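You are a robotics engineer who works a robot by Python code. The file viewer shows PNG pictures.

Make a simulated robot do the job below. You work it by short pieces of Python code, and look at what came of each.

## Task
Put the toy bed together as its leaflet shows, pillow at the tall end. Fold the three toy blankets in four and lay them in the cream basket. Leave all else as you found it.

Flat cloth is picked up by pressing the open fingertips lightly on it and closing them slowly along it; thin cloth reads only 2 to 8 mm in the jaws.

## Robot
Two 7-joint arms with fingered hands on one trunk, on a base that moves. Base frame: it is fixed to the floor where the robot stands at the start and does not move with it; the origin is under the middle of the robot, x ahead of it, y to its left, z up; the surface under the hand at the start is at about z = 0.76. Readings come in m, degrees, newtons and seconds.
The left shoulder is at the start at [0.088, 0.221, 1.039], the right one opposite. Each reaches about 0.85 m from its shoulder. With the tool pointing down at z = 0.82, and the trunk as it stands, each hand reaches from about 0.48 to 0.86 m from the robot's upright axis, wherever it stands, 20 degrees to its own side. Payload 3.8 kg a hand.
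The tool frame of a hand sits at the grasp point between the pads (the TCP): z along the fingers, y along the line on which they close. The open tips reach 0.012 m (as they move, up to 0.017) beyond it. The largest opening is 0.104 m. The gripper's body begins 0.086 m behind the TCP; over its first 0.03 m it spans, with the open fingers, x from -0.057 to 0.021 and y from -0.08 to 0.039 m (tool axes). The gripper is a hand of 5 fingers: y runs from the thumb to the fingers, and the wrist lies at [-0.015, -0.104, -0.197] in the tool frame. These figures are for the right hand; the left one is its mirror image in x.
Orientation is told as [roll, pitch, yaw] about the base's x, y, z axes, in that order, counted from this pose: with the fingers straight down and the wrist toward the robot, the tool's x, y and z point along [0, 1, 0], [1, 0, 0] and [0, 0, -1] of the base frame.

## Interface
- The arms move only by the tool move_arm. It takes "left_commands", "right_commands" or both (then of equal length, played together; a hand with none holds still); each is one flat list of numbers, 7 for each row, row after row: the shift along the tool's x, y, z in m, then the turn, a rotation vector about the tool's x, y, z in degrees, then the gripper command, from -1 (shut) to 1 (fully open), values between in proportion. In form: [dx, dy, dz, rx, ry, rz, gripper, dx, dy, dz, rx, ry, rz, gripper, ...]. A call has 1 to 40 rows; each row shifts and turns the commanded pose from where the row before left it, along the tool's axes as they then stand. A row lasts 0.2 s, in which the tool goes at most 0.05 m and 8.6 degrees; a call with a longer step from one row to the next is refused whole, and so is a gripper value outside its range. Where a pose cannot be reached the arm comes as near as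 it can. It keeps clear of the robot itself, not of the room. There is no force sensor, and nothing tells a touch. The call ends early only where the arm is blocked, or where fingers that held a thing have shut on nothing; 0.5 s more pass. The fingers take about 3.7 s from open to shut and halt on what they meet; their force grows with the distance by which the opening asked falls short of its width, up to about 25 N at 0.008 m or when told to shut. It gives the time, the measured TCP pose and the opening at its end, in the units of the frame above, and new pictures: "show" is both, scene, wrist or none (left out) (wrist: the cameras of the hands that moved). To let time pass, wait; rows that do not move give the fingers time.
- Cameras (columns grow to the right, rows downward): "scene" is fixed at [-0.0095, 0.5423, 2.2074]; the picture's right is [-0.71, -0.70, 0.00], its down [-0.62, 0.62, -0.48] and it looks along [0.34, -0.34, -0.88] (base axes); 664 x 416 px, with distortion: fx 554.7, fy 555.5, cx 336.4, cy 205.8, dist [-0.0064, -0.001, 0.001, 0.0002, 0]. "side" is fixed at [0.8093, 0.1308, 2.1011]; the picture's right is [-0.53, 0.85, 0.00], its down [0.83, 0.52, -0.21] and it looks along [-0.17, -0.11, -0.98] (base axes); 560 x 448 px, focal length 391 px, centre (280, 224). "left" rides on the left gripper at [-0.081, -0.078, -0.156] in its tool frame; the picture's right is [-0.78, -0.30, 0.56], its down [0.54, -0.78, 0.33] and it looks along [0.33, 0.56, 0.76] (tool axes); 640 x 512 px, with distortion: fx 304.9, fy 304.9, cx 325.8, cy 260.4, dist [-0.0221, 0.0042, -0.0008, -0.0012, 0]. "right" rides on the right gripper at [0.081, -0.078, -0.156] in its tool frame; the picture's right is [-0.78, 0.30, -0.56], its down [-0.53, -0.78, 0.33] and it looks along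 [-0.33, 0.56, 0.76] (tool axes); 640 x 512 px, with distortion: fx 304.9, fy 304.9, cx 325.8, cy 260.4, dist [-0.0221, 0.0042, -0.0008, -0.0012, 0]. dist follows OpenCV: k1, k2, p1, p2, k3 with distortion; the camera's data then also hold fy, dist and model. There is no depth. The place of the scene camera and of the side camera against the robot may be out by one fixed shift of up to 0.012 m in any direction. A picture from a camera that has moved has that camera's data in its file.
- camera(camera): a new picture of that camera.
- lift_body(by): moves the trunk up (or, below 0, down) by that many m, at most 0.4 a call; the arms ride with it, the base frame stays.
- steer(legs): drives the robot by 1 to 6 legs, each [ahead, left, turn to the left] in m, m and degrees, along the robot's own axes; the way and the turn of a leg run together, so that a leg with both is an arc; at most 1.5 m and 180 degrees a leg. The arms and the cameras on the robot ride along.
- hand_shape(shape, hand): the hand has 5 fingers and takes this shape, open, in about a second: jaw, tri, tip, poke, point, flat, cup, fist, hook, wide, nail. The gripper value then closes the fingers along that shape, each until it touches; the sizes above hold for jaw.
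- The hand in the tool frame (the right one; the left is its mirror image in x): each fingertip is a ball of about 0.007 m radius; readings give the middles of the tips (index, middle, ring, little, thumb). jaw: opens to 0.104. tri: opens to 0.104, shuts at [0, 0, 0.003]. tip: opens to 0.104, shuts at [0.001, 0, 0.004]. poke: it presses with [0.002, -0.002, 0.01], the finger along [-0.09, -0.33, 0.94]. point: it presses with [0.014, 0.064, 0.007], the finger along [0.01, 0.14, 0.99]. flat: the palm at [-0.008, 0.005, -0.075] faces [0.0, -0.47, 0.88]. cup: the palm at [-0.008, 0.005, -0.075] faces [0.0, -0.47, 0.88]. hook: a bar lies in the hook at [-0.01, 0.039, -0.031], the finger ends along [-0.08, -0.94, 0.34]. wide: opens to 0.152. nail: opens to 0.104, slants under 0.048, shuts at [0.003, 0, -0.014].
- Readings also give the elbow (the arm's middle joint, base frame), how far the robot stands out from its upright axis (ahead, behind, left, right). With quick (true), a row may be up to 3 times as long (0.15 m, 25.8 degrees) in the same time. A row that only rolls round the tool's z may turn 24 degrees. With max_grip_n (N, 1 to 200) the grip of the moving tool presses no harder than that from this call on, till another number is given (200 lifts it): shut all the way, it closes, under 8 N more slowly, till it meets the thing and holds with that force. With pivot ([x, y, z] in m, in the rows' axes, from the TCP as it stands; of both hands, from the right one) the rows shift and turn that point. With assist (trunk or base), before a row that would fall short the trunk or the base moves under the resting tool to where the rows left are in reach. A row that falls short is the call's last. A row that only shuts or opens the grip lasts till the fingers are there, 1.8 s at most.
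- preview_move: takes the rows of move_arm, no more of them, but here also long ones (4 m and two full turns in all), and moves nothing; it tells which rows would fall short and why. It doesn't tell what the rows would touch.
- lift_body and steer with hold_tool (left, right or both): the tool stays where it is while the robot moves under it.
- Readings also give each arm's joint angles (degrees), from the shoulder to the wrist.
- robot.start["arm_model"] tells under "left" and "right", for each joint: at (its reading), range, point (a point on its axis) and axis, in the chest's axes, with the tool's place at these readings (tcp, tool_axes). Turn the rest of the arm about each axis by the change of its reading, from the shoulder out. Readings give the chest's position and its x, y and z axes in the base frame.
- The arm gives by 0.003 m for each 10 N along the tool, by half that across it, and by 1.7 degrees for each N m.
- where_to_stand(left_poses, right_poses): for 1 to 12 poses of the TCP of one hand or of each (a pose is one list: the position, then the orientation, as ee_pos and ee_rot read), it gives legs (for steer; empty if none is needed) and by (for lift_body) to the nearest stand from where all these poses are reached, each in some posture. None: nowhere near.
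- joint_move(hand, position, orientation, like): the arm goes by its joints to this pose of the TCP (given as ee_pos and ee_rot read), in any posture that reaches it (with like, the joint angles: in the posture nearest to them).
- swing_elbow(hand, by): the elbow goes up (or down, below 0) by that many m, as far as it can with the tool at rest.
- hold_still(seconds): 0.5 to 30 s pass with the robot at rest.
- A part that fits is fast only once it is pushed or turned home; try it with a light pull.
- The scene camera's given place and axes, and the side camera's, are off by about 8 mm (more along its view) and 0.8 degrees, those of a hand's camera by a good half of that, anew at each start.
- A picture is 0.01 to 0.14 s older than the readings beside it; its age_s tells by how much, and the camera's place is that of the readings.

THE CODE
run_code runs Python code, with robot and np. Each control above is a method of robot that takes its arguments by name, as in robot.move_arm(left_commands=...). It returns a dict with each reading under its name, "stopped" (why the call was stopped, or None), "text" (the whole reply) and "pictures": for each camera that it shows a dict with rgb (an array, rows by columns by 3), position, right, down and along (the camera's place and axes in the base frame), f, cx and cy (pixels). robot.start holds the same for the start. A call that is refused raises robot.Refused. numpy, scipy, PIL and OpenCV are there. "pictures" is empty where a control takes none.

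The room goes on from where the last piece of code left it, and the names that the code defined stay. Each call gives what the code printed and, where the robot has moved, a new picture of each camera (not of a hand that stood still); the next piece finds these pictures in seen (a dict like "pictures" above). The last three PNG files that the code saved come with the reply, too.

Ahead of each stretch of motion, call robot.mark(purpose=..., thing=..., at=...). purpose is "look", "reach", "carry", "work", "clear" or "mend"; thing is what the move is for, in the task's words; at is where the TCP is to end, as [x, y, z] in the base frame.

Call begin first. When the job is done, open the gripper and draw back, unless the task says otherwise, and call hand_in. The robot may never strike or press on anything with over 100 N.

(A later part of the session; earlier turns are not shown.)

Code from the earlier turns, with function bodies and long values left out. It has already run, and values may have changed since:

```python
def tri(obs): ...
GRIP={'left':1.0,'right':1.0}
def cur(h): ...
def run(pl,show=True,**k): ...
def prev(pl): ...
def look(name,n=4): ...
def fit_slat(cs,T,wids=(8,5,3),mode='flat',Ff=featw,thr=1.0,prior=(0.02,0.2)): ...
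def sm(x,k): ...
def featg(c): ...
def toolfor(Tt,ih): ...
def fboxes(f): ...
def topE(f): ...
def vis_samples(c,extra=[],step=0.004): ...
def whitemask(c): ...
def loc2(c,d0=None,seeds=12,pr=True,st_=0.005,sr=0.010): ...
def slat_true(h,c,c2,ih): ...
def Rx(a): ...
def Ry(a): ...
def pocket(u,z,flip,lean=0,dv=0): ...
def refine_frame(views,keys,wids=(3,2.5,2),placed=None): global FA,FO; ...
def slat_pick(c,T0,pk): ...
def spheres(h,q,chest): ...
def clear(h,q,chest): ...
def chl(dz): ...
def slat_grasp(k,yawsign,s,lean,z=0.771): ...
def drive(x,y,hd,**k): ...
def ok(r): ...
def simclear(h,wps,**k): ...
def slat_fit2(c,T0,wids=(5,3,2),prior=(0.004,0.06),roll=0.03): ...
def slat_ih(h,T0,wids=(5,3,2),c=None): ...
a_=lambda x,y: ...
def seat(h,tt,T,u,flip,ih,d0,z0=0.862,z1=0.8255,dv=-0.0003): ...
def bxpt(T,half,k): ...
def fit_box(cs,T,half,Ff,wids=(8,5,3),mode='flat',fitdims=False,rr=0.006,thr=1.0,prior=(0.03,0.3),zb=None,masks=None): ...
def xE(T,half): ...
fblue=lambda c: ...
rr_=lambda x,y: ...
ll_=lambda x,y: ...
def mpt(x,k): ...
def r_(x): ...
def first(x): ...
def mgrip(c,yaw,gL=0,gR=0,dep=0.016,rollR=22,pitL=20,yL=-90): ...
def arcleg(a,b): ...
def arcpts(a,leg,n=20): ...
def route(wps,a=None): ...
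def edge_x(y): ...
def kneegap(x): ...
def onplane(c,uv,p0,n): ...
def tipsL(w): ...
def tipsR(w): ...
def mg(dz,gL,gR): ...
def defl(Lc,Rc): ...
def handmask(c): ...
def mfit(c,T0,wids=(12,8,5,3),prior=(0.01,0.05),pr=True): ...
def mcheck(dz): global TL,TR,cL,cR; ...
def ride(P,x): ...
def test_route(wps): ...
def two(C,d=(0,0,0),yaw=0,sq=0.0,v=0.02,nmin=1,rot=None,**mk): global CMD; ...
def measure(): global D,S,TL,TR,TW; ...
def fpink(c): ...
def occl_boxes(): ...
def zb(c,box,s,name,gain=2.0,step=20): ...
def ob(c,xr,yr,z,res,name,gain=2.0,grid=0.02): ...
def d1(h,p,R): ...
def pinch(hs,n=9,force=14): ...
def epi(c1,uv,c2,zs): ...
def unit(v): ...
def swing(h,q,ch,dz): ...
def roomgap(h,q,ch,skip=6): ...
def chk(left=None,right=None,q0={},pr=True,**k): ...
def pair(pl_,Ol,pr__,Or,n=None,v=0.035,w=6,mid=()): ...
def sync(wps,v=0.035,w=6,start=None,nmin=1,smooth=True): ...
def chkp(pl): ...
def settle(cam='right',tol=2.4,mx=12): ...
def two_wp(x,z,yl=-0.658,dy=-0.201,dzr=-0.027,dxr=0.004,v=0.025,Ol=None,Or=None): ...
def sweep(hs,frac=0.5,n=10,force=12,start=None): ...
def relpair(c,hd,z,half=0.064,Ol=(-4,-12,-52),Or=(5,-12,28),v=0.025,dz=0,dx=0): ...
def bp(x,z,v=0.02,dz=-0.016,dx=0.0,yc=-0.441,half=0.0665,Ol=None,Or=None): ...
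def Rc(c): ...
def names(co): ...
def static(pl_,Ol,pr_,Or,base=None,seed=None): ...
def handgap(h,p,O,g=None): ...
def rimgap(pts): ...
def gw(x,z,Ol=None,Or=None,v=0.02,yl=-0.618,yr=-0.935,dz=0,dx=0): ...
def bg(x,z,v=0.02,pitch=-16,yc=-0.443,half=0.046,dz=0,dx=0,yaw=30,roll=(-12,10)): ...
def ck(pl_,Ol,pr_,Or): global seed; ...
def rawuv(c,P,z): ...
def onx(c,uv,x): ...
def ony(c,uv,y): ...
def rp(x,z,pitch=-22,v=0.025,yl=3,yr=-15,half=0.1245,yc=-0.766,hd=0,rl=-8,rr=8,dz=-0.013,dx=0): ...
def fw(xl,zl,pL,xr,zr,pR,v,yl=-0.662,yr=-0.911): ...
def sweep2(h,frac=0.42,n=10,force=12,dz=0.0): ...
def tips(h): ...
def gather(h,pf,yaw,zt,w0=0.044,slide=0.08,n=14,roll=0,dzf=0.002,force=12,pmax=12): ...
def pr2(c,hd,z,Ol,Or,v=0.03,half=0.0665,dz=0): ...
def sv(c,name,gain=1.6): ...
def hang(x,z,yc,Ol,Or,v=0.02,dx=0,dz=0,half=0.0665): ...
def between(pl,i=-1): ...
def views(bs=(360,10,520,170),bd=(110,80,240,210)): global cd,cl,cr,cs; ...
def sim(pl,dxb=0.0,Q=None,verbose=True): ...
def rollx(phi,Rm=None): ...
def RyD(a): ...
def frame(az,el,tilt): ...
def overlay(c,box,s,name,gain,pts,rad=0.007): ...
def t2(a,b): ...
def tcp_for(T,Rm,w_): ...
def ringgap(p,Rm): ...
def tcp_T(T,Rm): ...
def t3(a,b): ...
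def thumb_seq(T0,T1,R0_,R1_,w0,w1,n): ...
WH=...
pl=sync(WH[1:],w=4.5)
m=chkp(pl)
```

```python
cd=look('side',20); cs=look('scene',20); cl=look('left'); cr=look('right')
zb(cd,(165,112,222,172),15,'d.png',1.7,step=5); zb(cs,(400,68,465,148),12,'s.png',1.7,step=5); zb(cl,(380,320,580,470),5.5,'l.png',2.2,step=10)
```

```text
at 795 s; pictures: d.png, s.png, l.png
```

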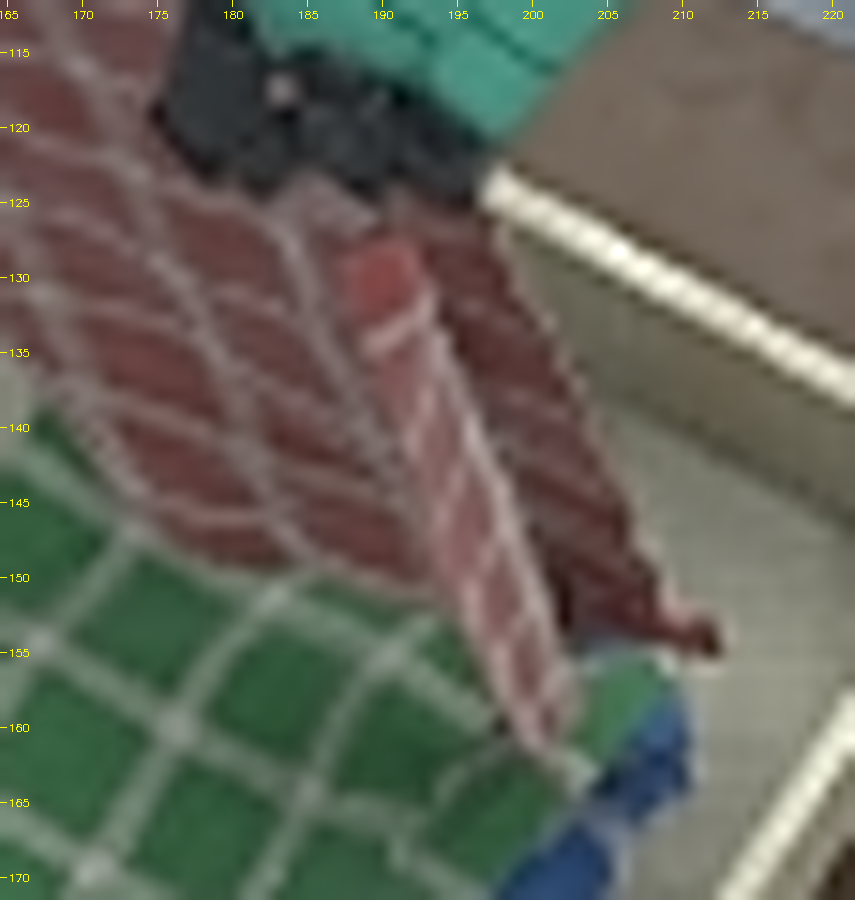

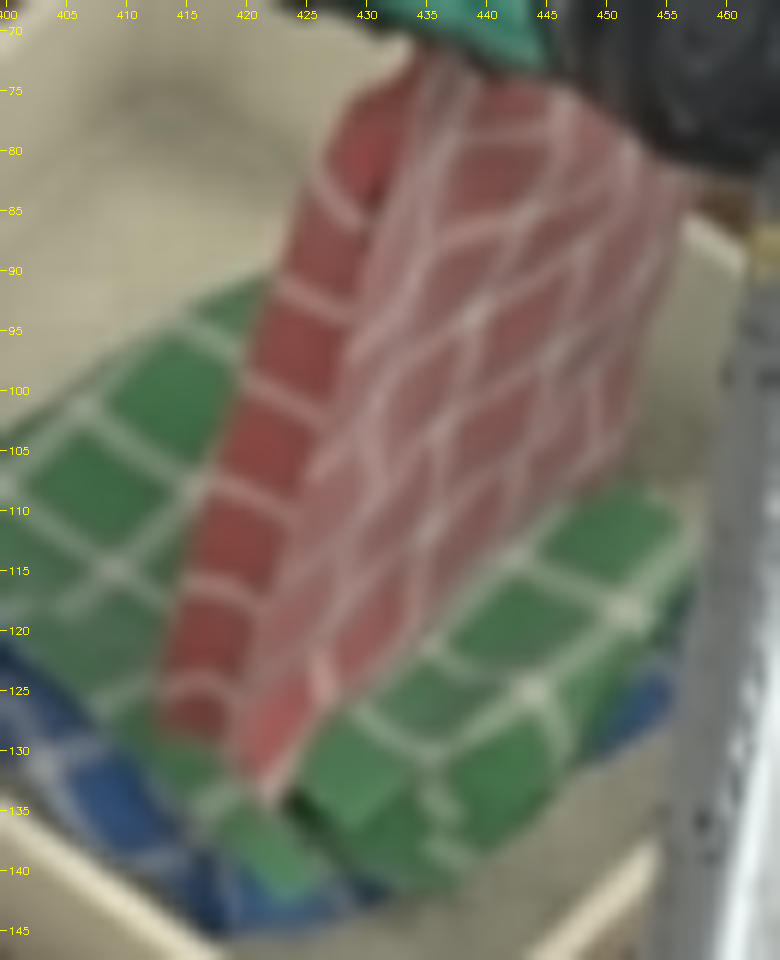

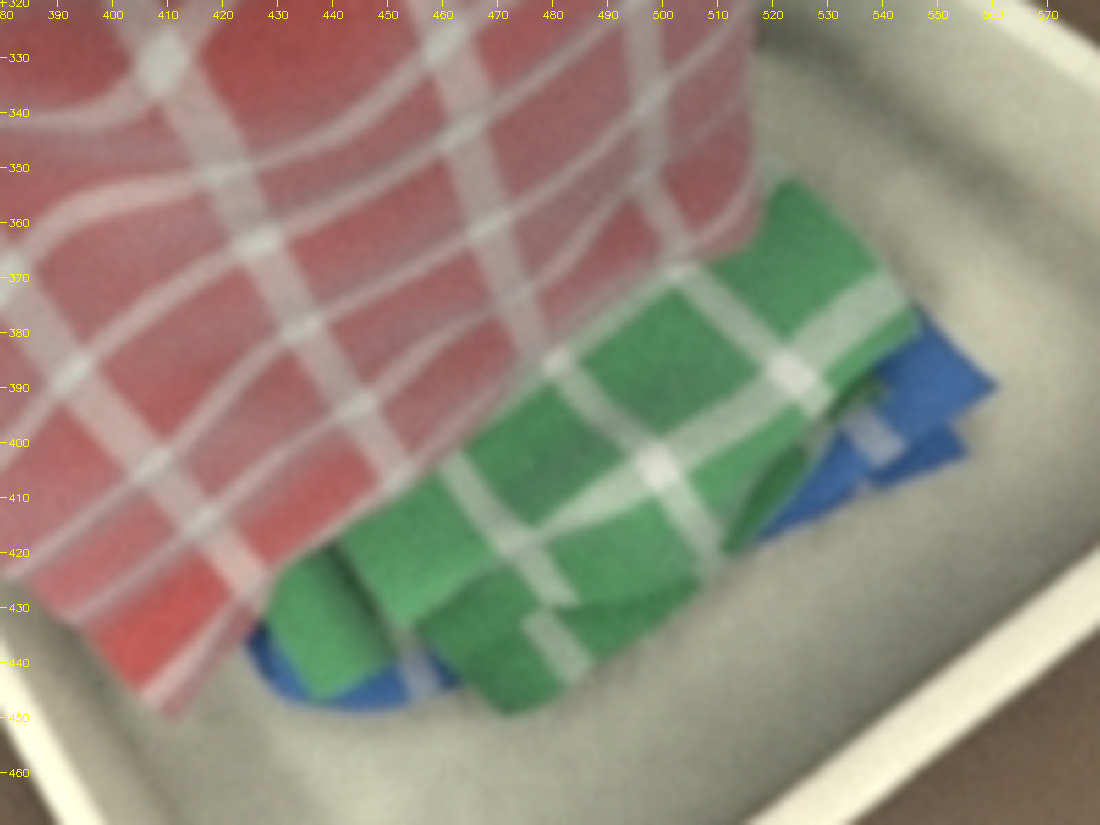

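```python
print(GRIP, cur('left'), cur('right'))
views()
```

```text
{'left': -1, 'right': -1} (array([ 0.5151, -0.3751,  1.1077]), array([[ 0.25357308,  0.94867798,  0.18897294],
       [ 0.94535332, -0.20164773, -0.25621336],
       [-0.20495801,  0.24361501, -0.94796832]])) (array([ 0.5174, -0.5023,  1.119 ]), array([[-0.38779959,  0.89818881,  0.20704673],
       [ 0.89342324,  0.31102576,  0.32412636],
       [ 0.2267298 ,  0.31067643, -0.92307841]]))
settle 0 0
at 795 s; pictures: w.png, s.png, d.png
```

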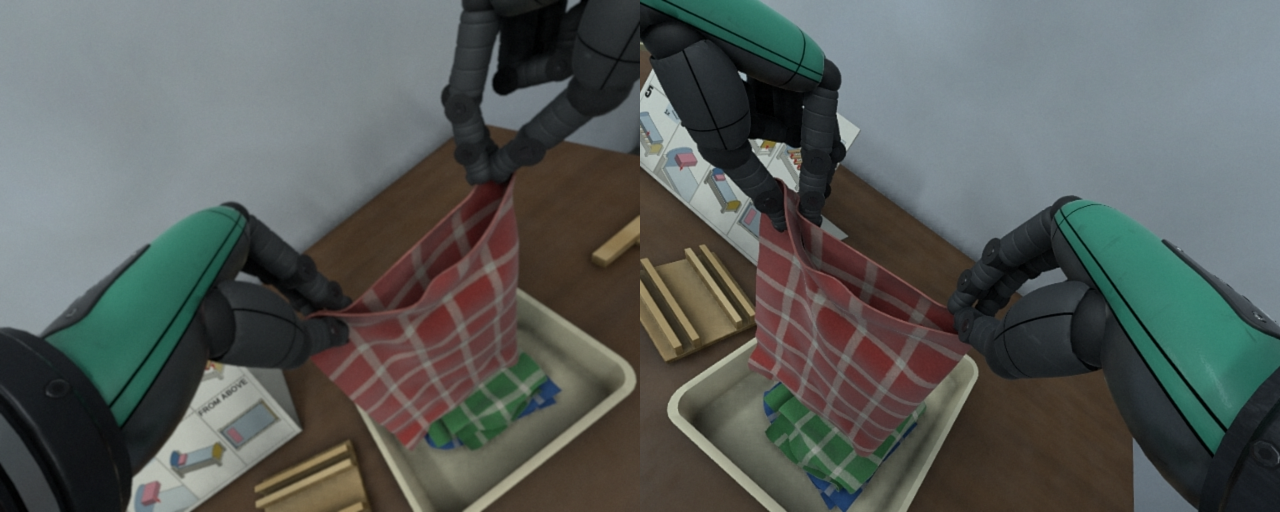

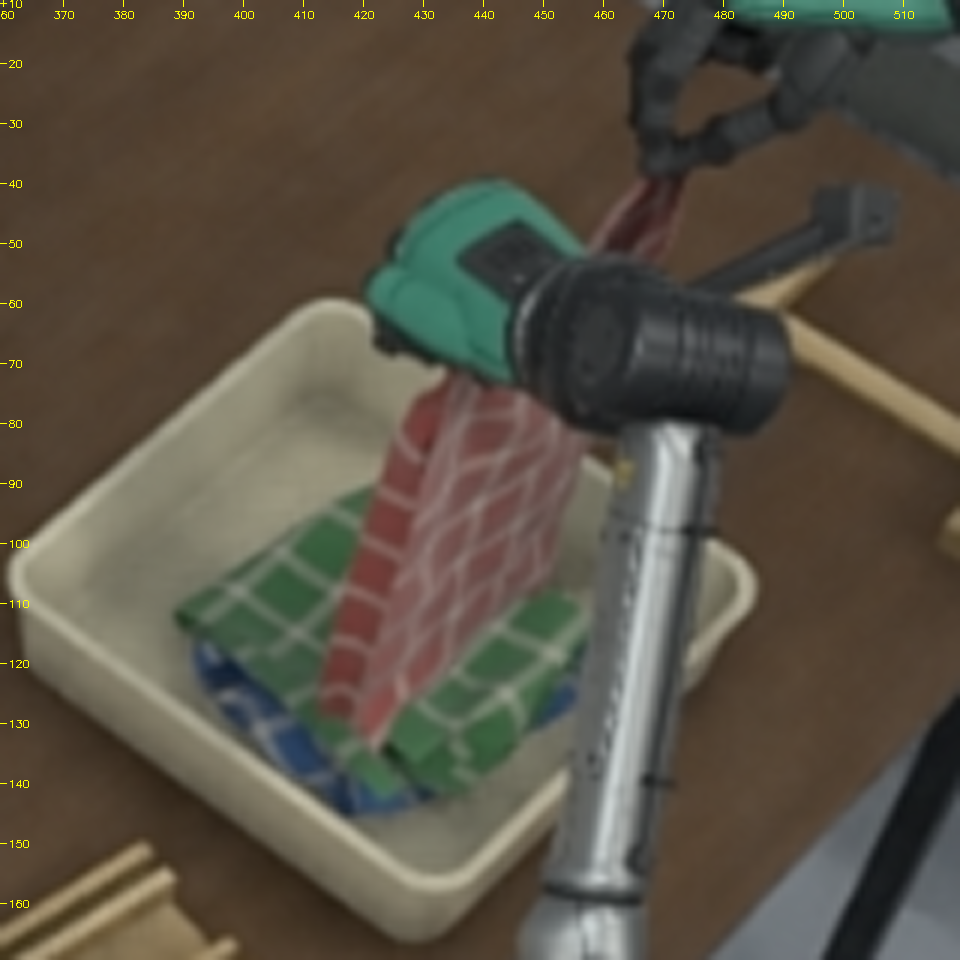

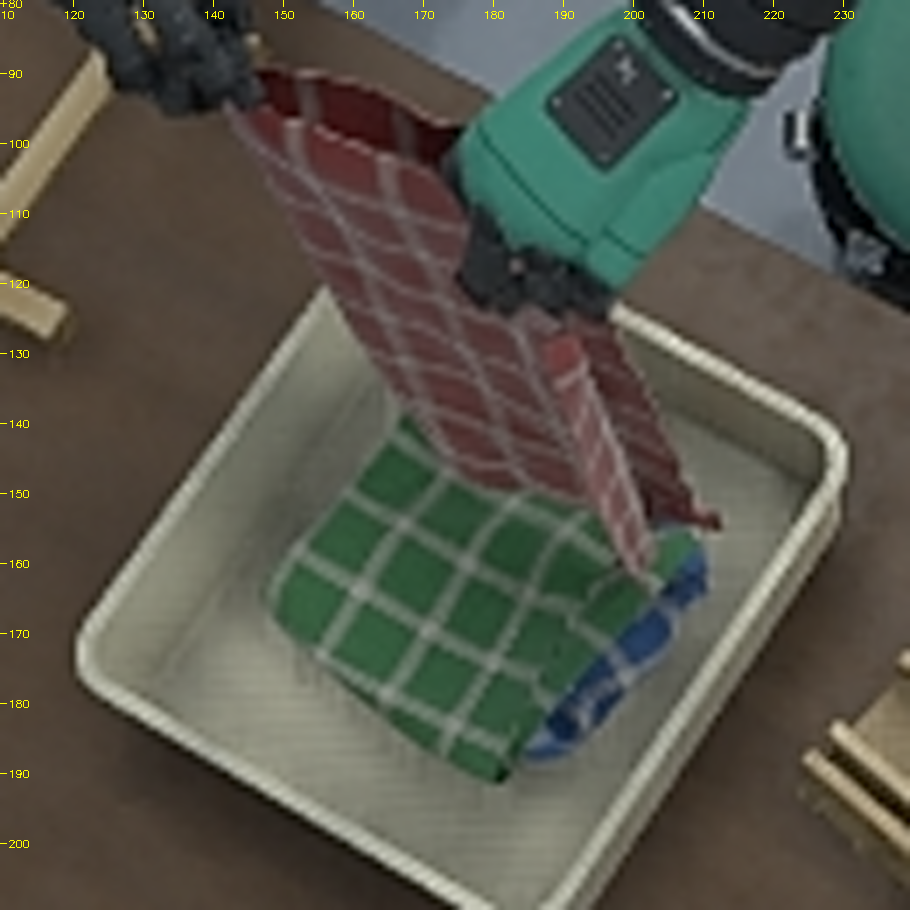

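```python
zb(cs,(400,90,470,145),14,'s.png',1.6,step=5); zb(cd,(160,120,225,175),15,'d.png',1.6,step=5)
im=[]
zb(cl,(290,280,560,470),4,'l.png',1.8,step=20)
print(tri([(cs,(412.5,128.5)),(cd,(201,162.5))]))
print(tri([(cs,(422,134.5)),(cd,(212.5,154.5))]))
print(tri([(cs,(422,134.5)),(cd,(212.5,154.5)),(cl,(410,449))]))
```

```text
(array([ 0.54579446, -0.35671749,  0.8264891 ]), [[0.9, -0.6], [0.5, 0.8]])
(array([ 0.50308538, -0.33758218,  0.8501336 ]), [[-1.0, 0.5], [-0.5, -0.8]])
(array([ 0.50179574, -0.33884527,  0.84713391]), [[-0.6, 1.1], [-0.5, -1.0], [-1.4, -2.3]])
at 795 s; pictures: s.png, d.png, l.png
```

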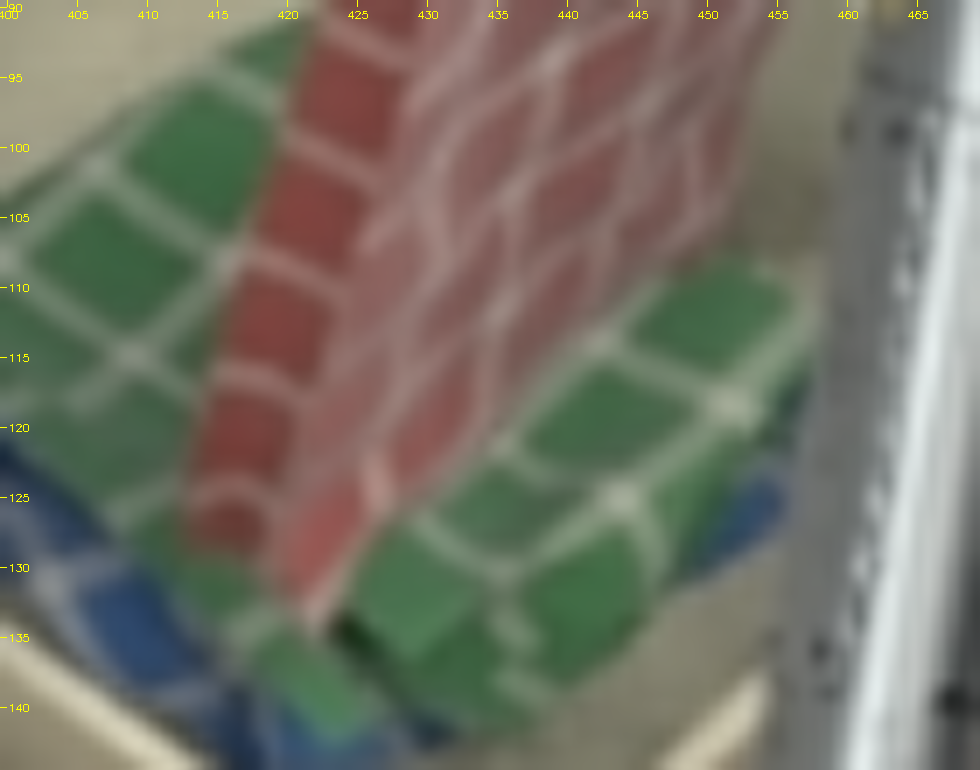

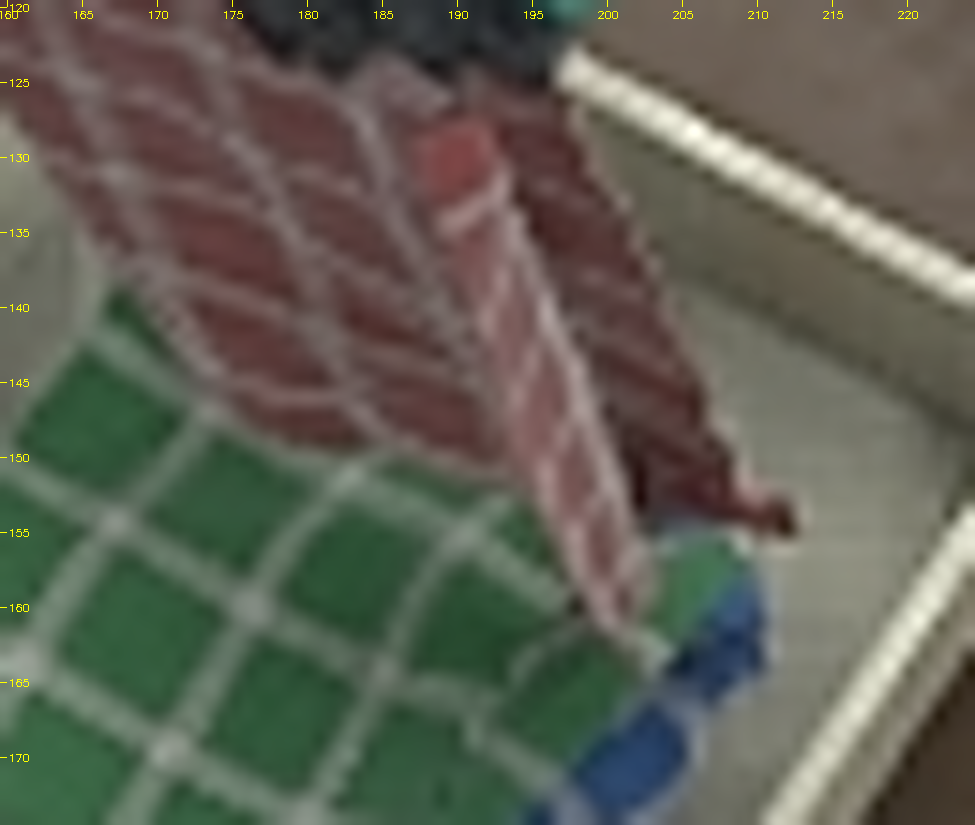

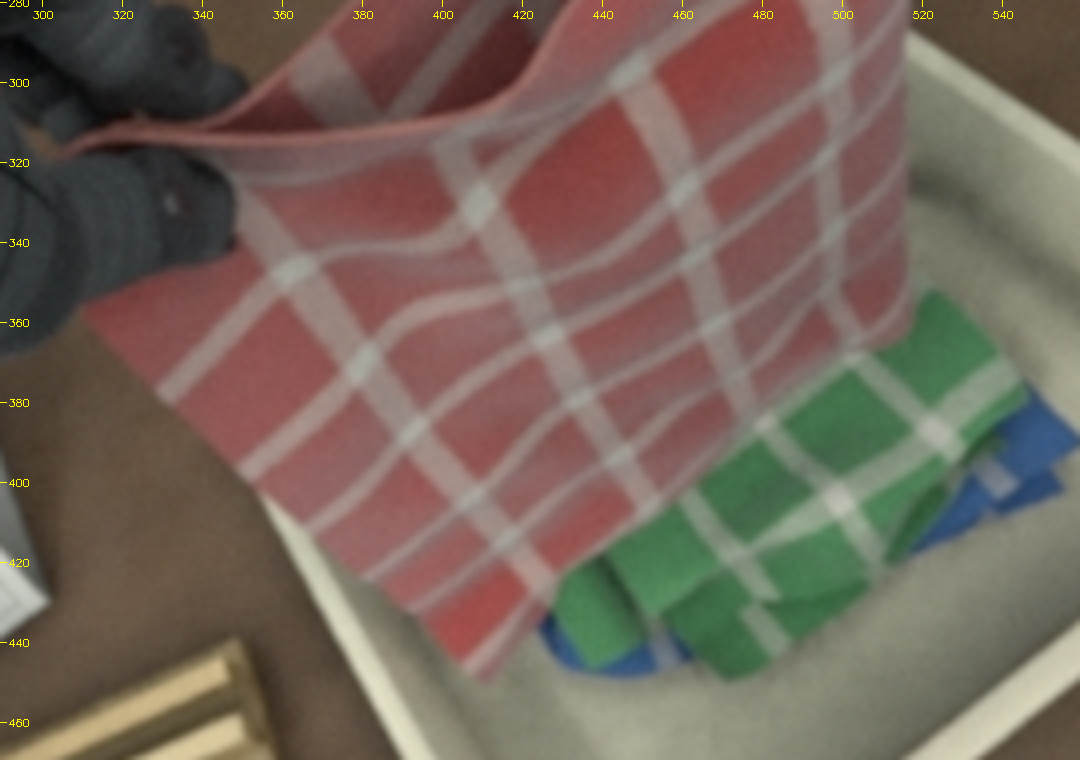

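```python
Ol=(-12,-14,-12); Or=(14,-18,19)
wps=[((0.507,-0.382,1.086),(-12,-14,-9),(0.513,-0.508,1.104),Or,0.02),
     ((0.512,-0.397,1.074),(-12,-14,-7),(0.524,-0.522,1.090),Or,0.02),
     ((0.545,-0.402,1.058),(-12,-15,-7),(0.556,-0.528,1.068),Or,0.025)]
pl=sync(wps); chkp(pl)
robot.mark(purpose='work',thing='red blanket',at=[0.545,-0.402,1.058])
run(pl); views(bs=(370,30,500,160),bd=(140,100,240,200))
```

```text
5 rows; gaps L,R,between, -err [ 0.271  0.285  0.046 -0.   ] {'left': ([105.0, 27.0, -60.0, 85.0, 57.0, -74.0, 47.0], [0.21, -0.11, 1.06]), 'right': ([108.0, 41.0, -65.0, 85.0, 76.0, -62.0, 31.0], [0.2, -0.83, 1.07])}
hand distance [0.1267 0.1277 0.1269]
t 796.0 stopped: None base [-0.1309, -0.4525, 2.1] chest [-0.0841, -0.4493, 1.0548]
  left [0.545, -0.4023, 1.0575] [-11.7, -14.7, -7.1] w 0.0 q [102.0, 24.7, -56.1, 84.6, 54.2, -76.8, 45.1] elb [0.2179, -0.117, 1.045]
  right [0.5564, -0.5284, 1.0673] [14.3, -17.8, 19.0] w 0.0025 q [107.4, 40.9, -64.3, 85.2, 76.1, -61.9, 30.4] elb [0.206, -0.831, 1.066]
   ["left joints allow a turn about the tool's z of: [90.0, -90.0]", "right joints allow a turn about the tool's z of: [110.0, -80.0]"]
settle 8 13
at 797 s; pictures: scene, right, left, side, w.png, s.png, d.png
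```

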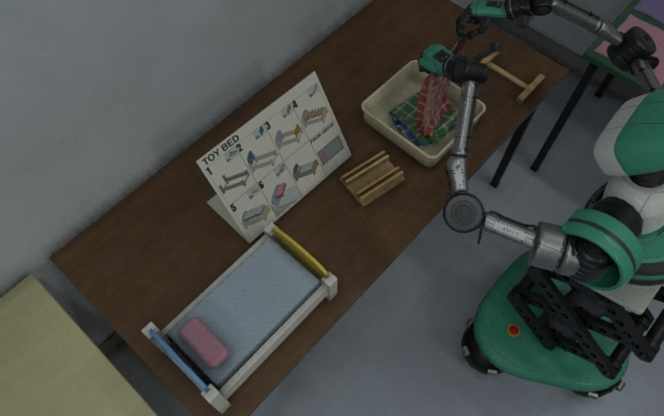

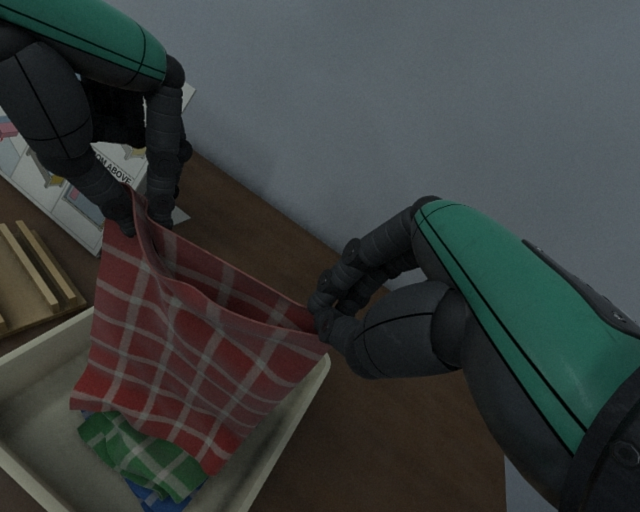

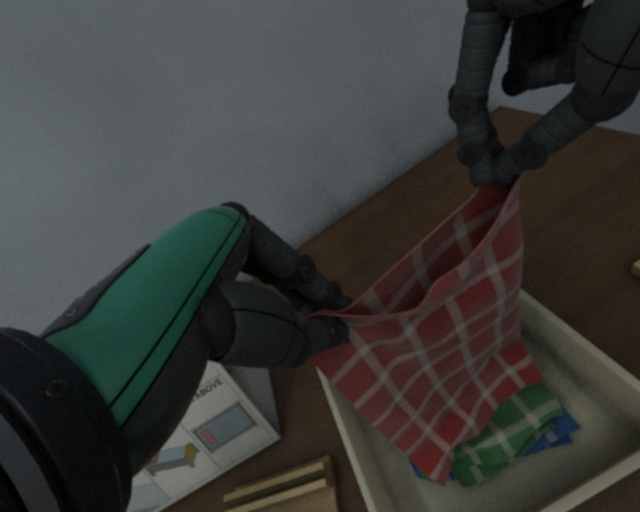

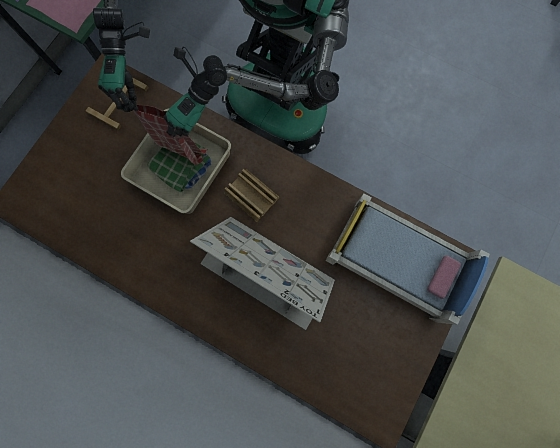

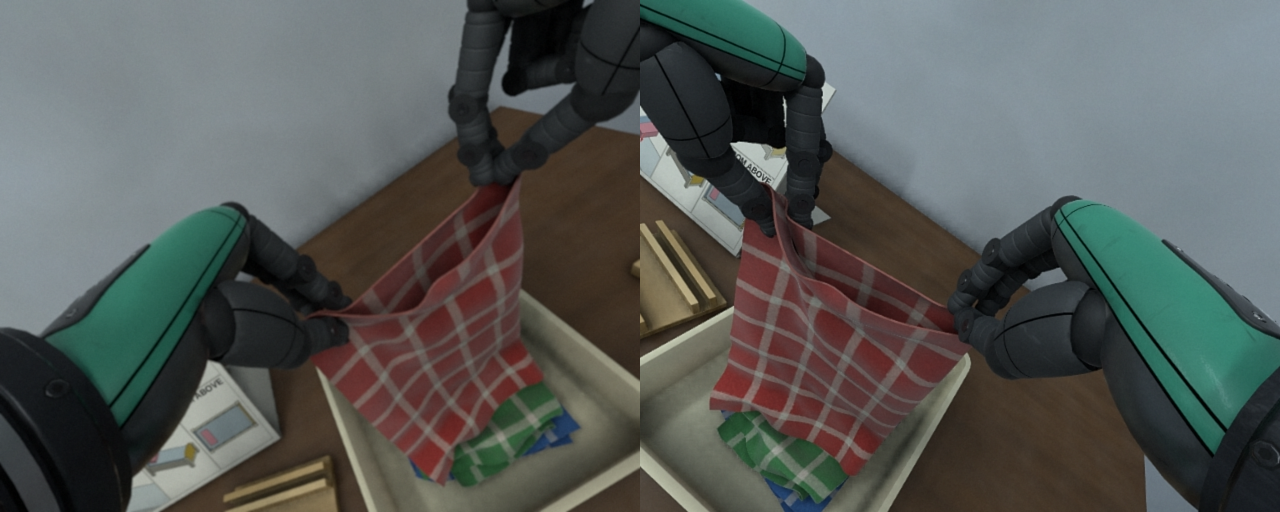

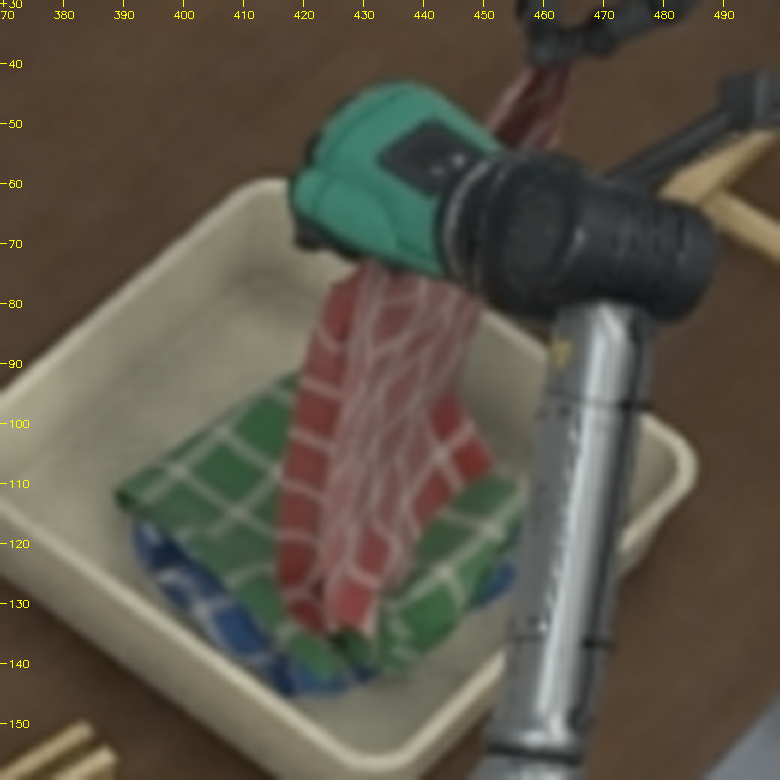

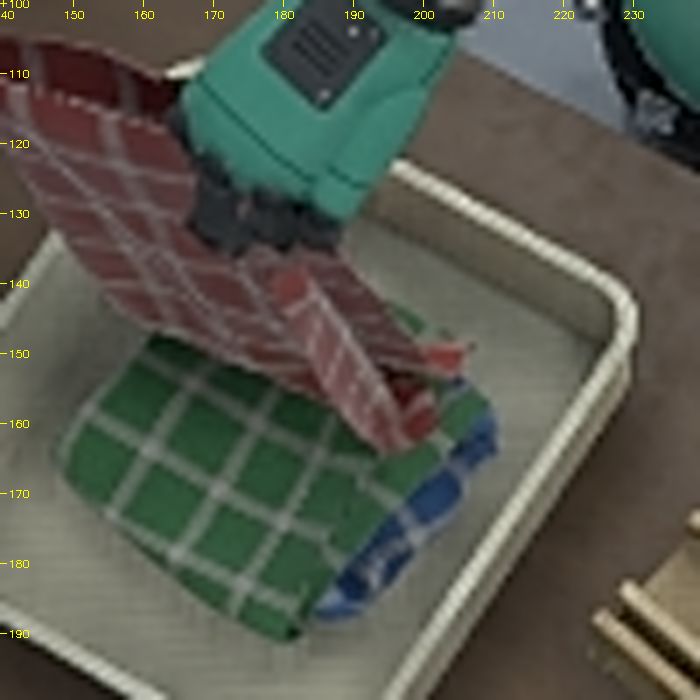

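```python
cs=look('scene',16); cd=look('side',16)
zb(cs,(400,85,465,150),14,'s.png',1.7,step=5); zb(cd,(160,125,220,180),16,'d.png',1.7,step=5)
zb(cr,(50,300,290,500),4,'l.png',1.9,step=20)
```

```text
at 797 s; pictures: s.png, d.png, l.png
```

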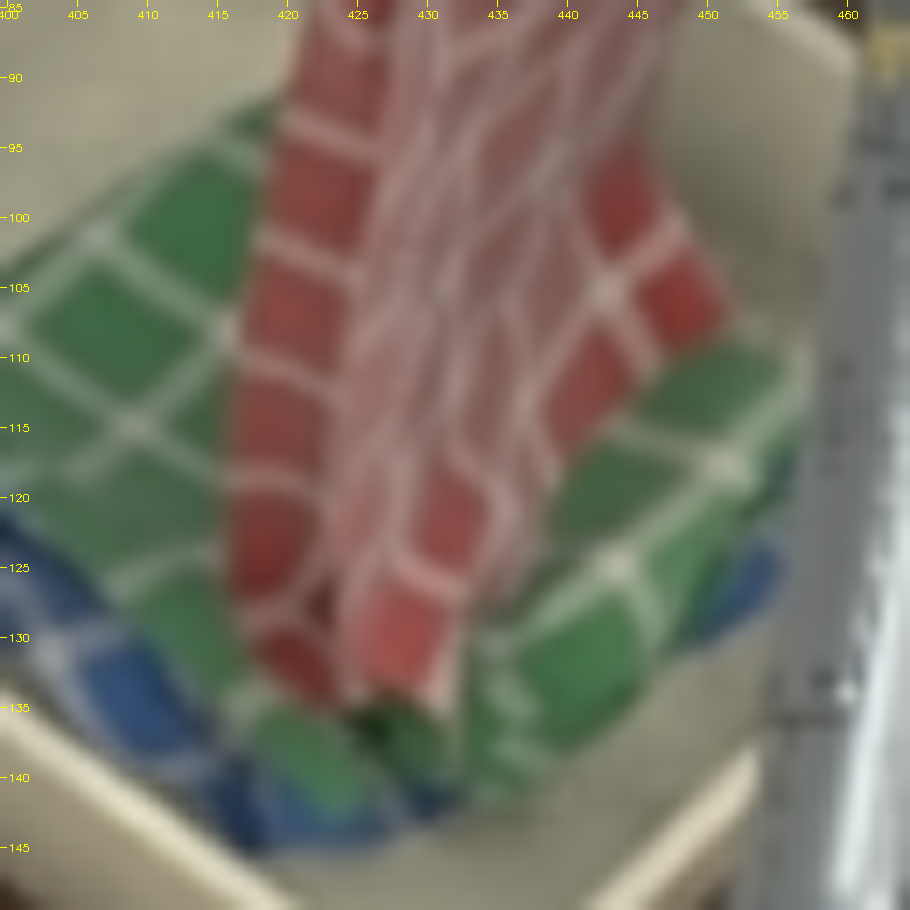

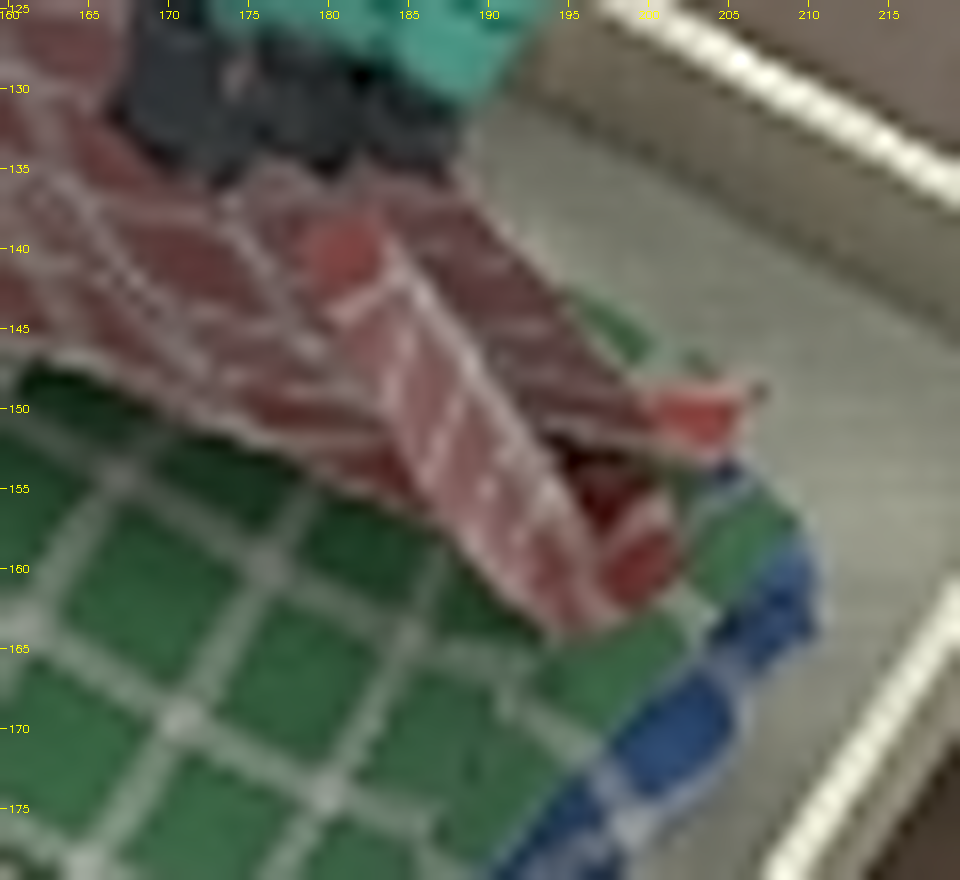

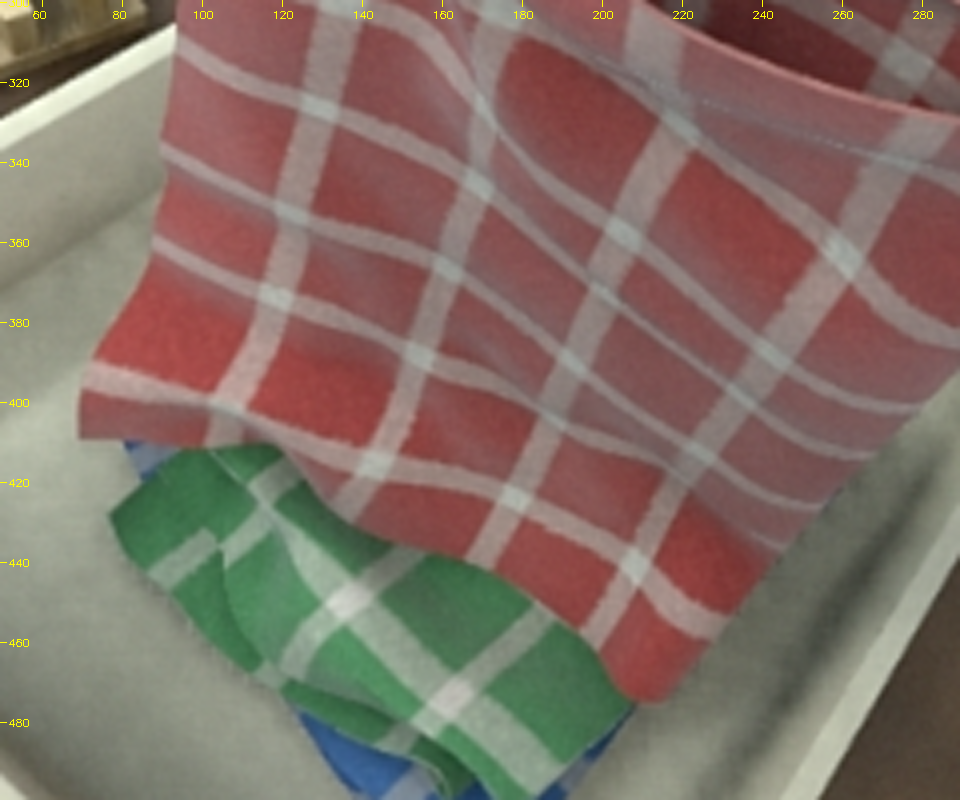

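```python
wps=[((0.597,-0.406,1.022),(-12,-16,-7),(0.605,-0.532,1.030),Or,0.022),
     ((0.640,-0.406,0.980),(-12,-17,-7),(0.646,-0.532,0.986),Or,0.022)]
pl=sync(wps); chkp(pl)
robot.mark(purpose='work',thing='red blanket',at=[0.640,-0.406,0.980])
run(pl); views(bs=(370,50,480,160),bd=(130,110,230,210))
```

```text
7 rows; gaps L,R,between, -err [ 0.204  0.213  0.047 -0.   ] {'left': ([99.0, 16.0, -61.0, 62.0, 52.0, -58.0, 36.0], [0.23, -0.16, 1.03]), 'right': ([101.0, 30.0, -65.0, 62.0, 77.0, -51.0, 14.0], [0.23, -0.78, 1.04])}
hand distance [0.1263 0.127  0.1263]
t 798.7 stopped: None base [-0.1309, -0.4525, 2.1] chest [-0.0838, -0.4491, 1.054]
  left [0.6398, -0.4063, 0.98] [-12.1, -17.0, -7.2] w 0.0 q [98.5, 15.8, -59.7, 61.7, 51.1, -58.8, 35.2] elb [0.232, -0.1621, 1.0229]
  right [0.6451, -0.532, 0.9867] [13.9, -18.0, 19.1] w 0.0025 q [102.5, 30.2, -67.2, 62.2, 78.1, -50.9, 14.9] elb [0.2329, -0.782, 1.041]
   ["left joints allow a turn about the tool's z of: [50.0, -60.0]", "right joints allow a turn about the tool's z of: [80.0, -40.0]"]
settle 0 0
at 799 s; pictures: scene, right, left, side, w.png, s.png, d.png
```

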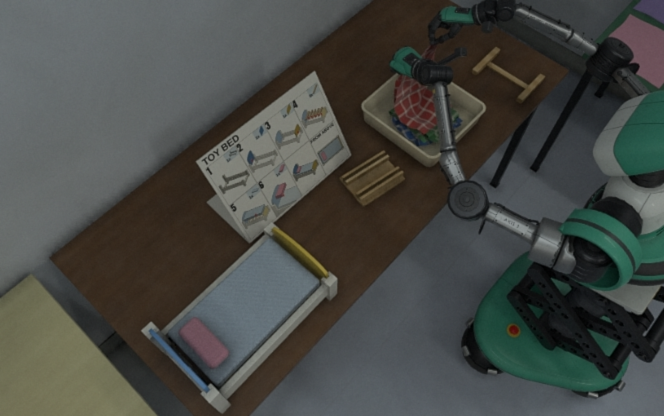

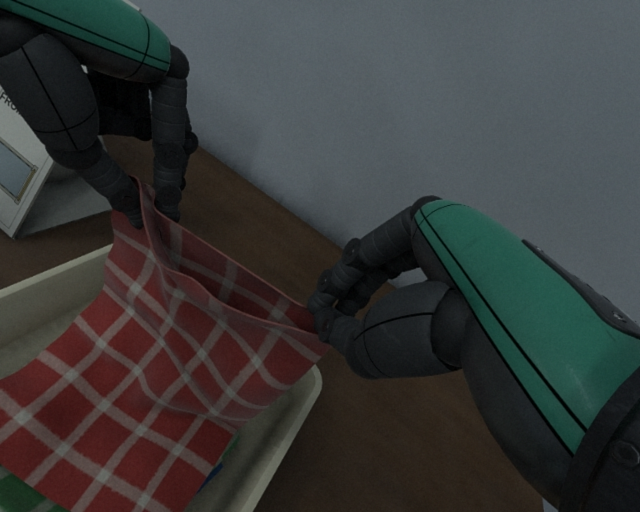

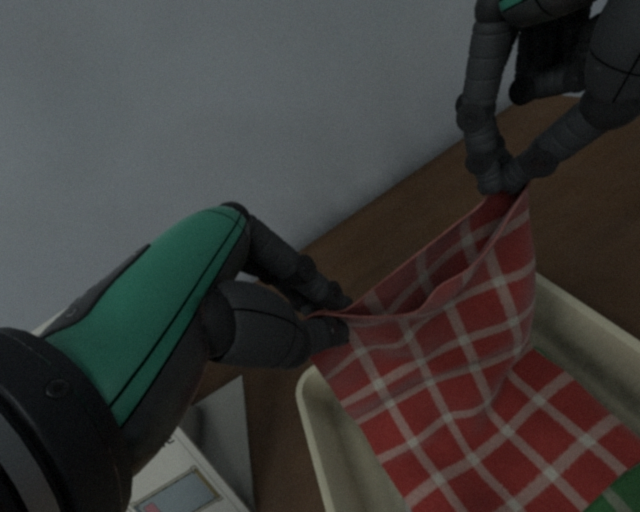

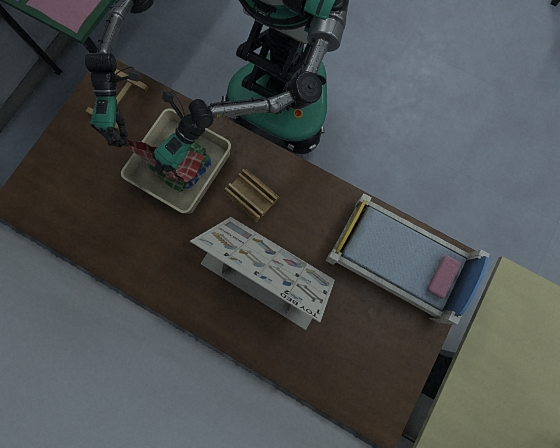

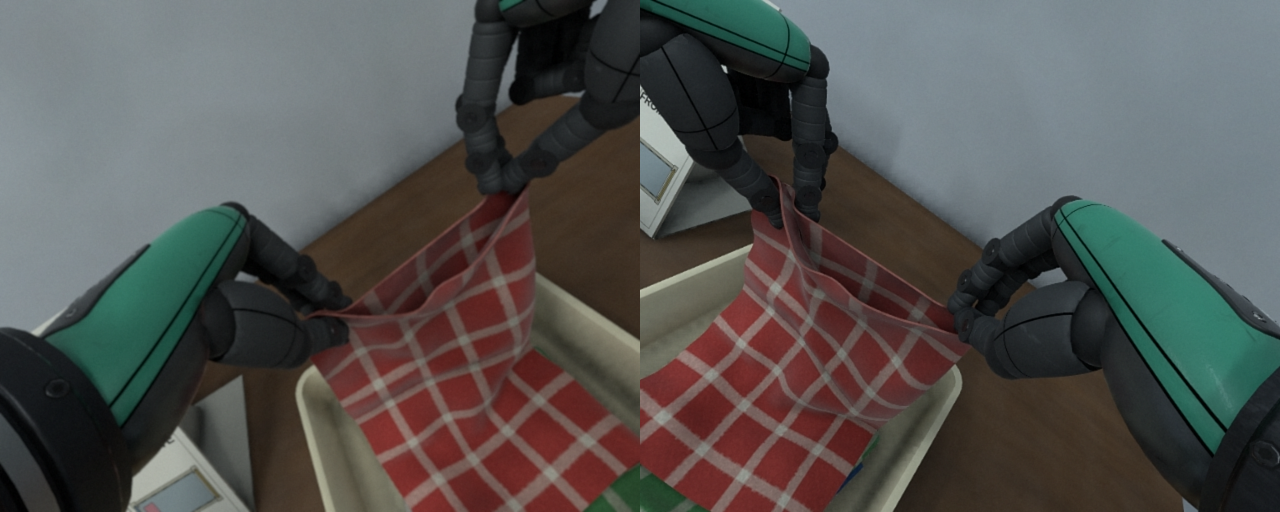

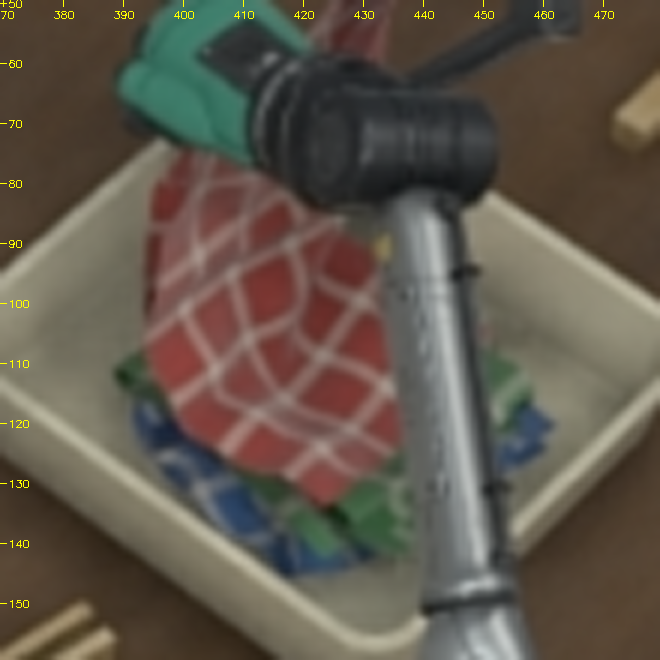

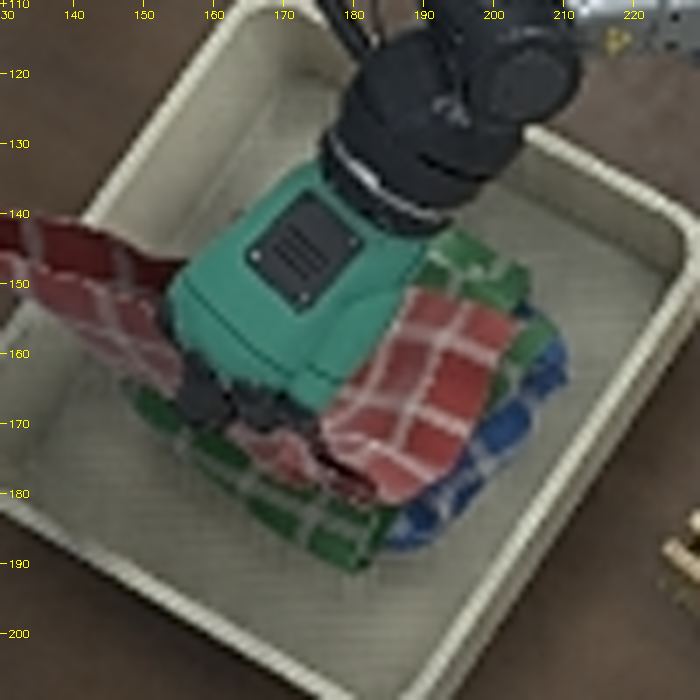

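```python
cs=look('scene',16); cd=look('side',16)
zb(cs,(385,70,460,145),13,'s.png',1.7,step=5); zb(cd,(150,140,215,195),15,'d.png',1.7,step=5)
zb(cl,(290,280,640,512),3,'l.png',1.9,step=20)
print(tri([(cs,(424,133.5)),(cd,(203.5,155))]))
```

```text
(array([ 0.51425839, -0.37302997,  0.81337499]), [[0.1, -0.1], [0.1, 0.1]])
at 799 s; pictures: s.png, d.png, l.png
```

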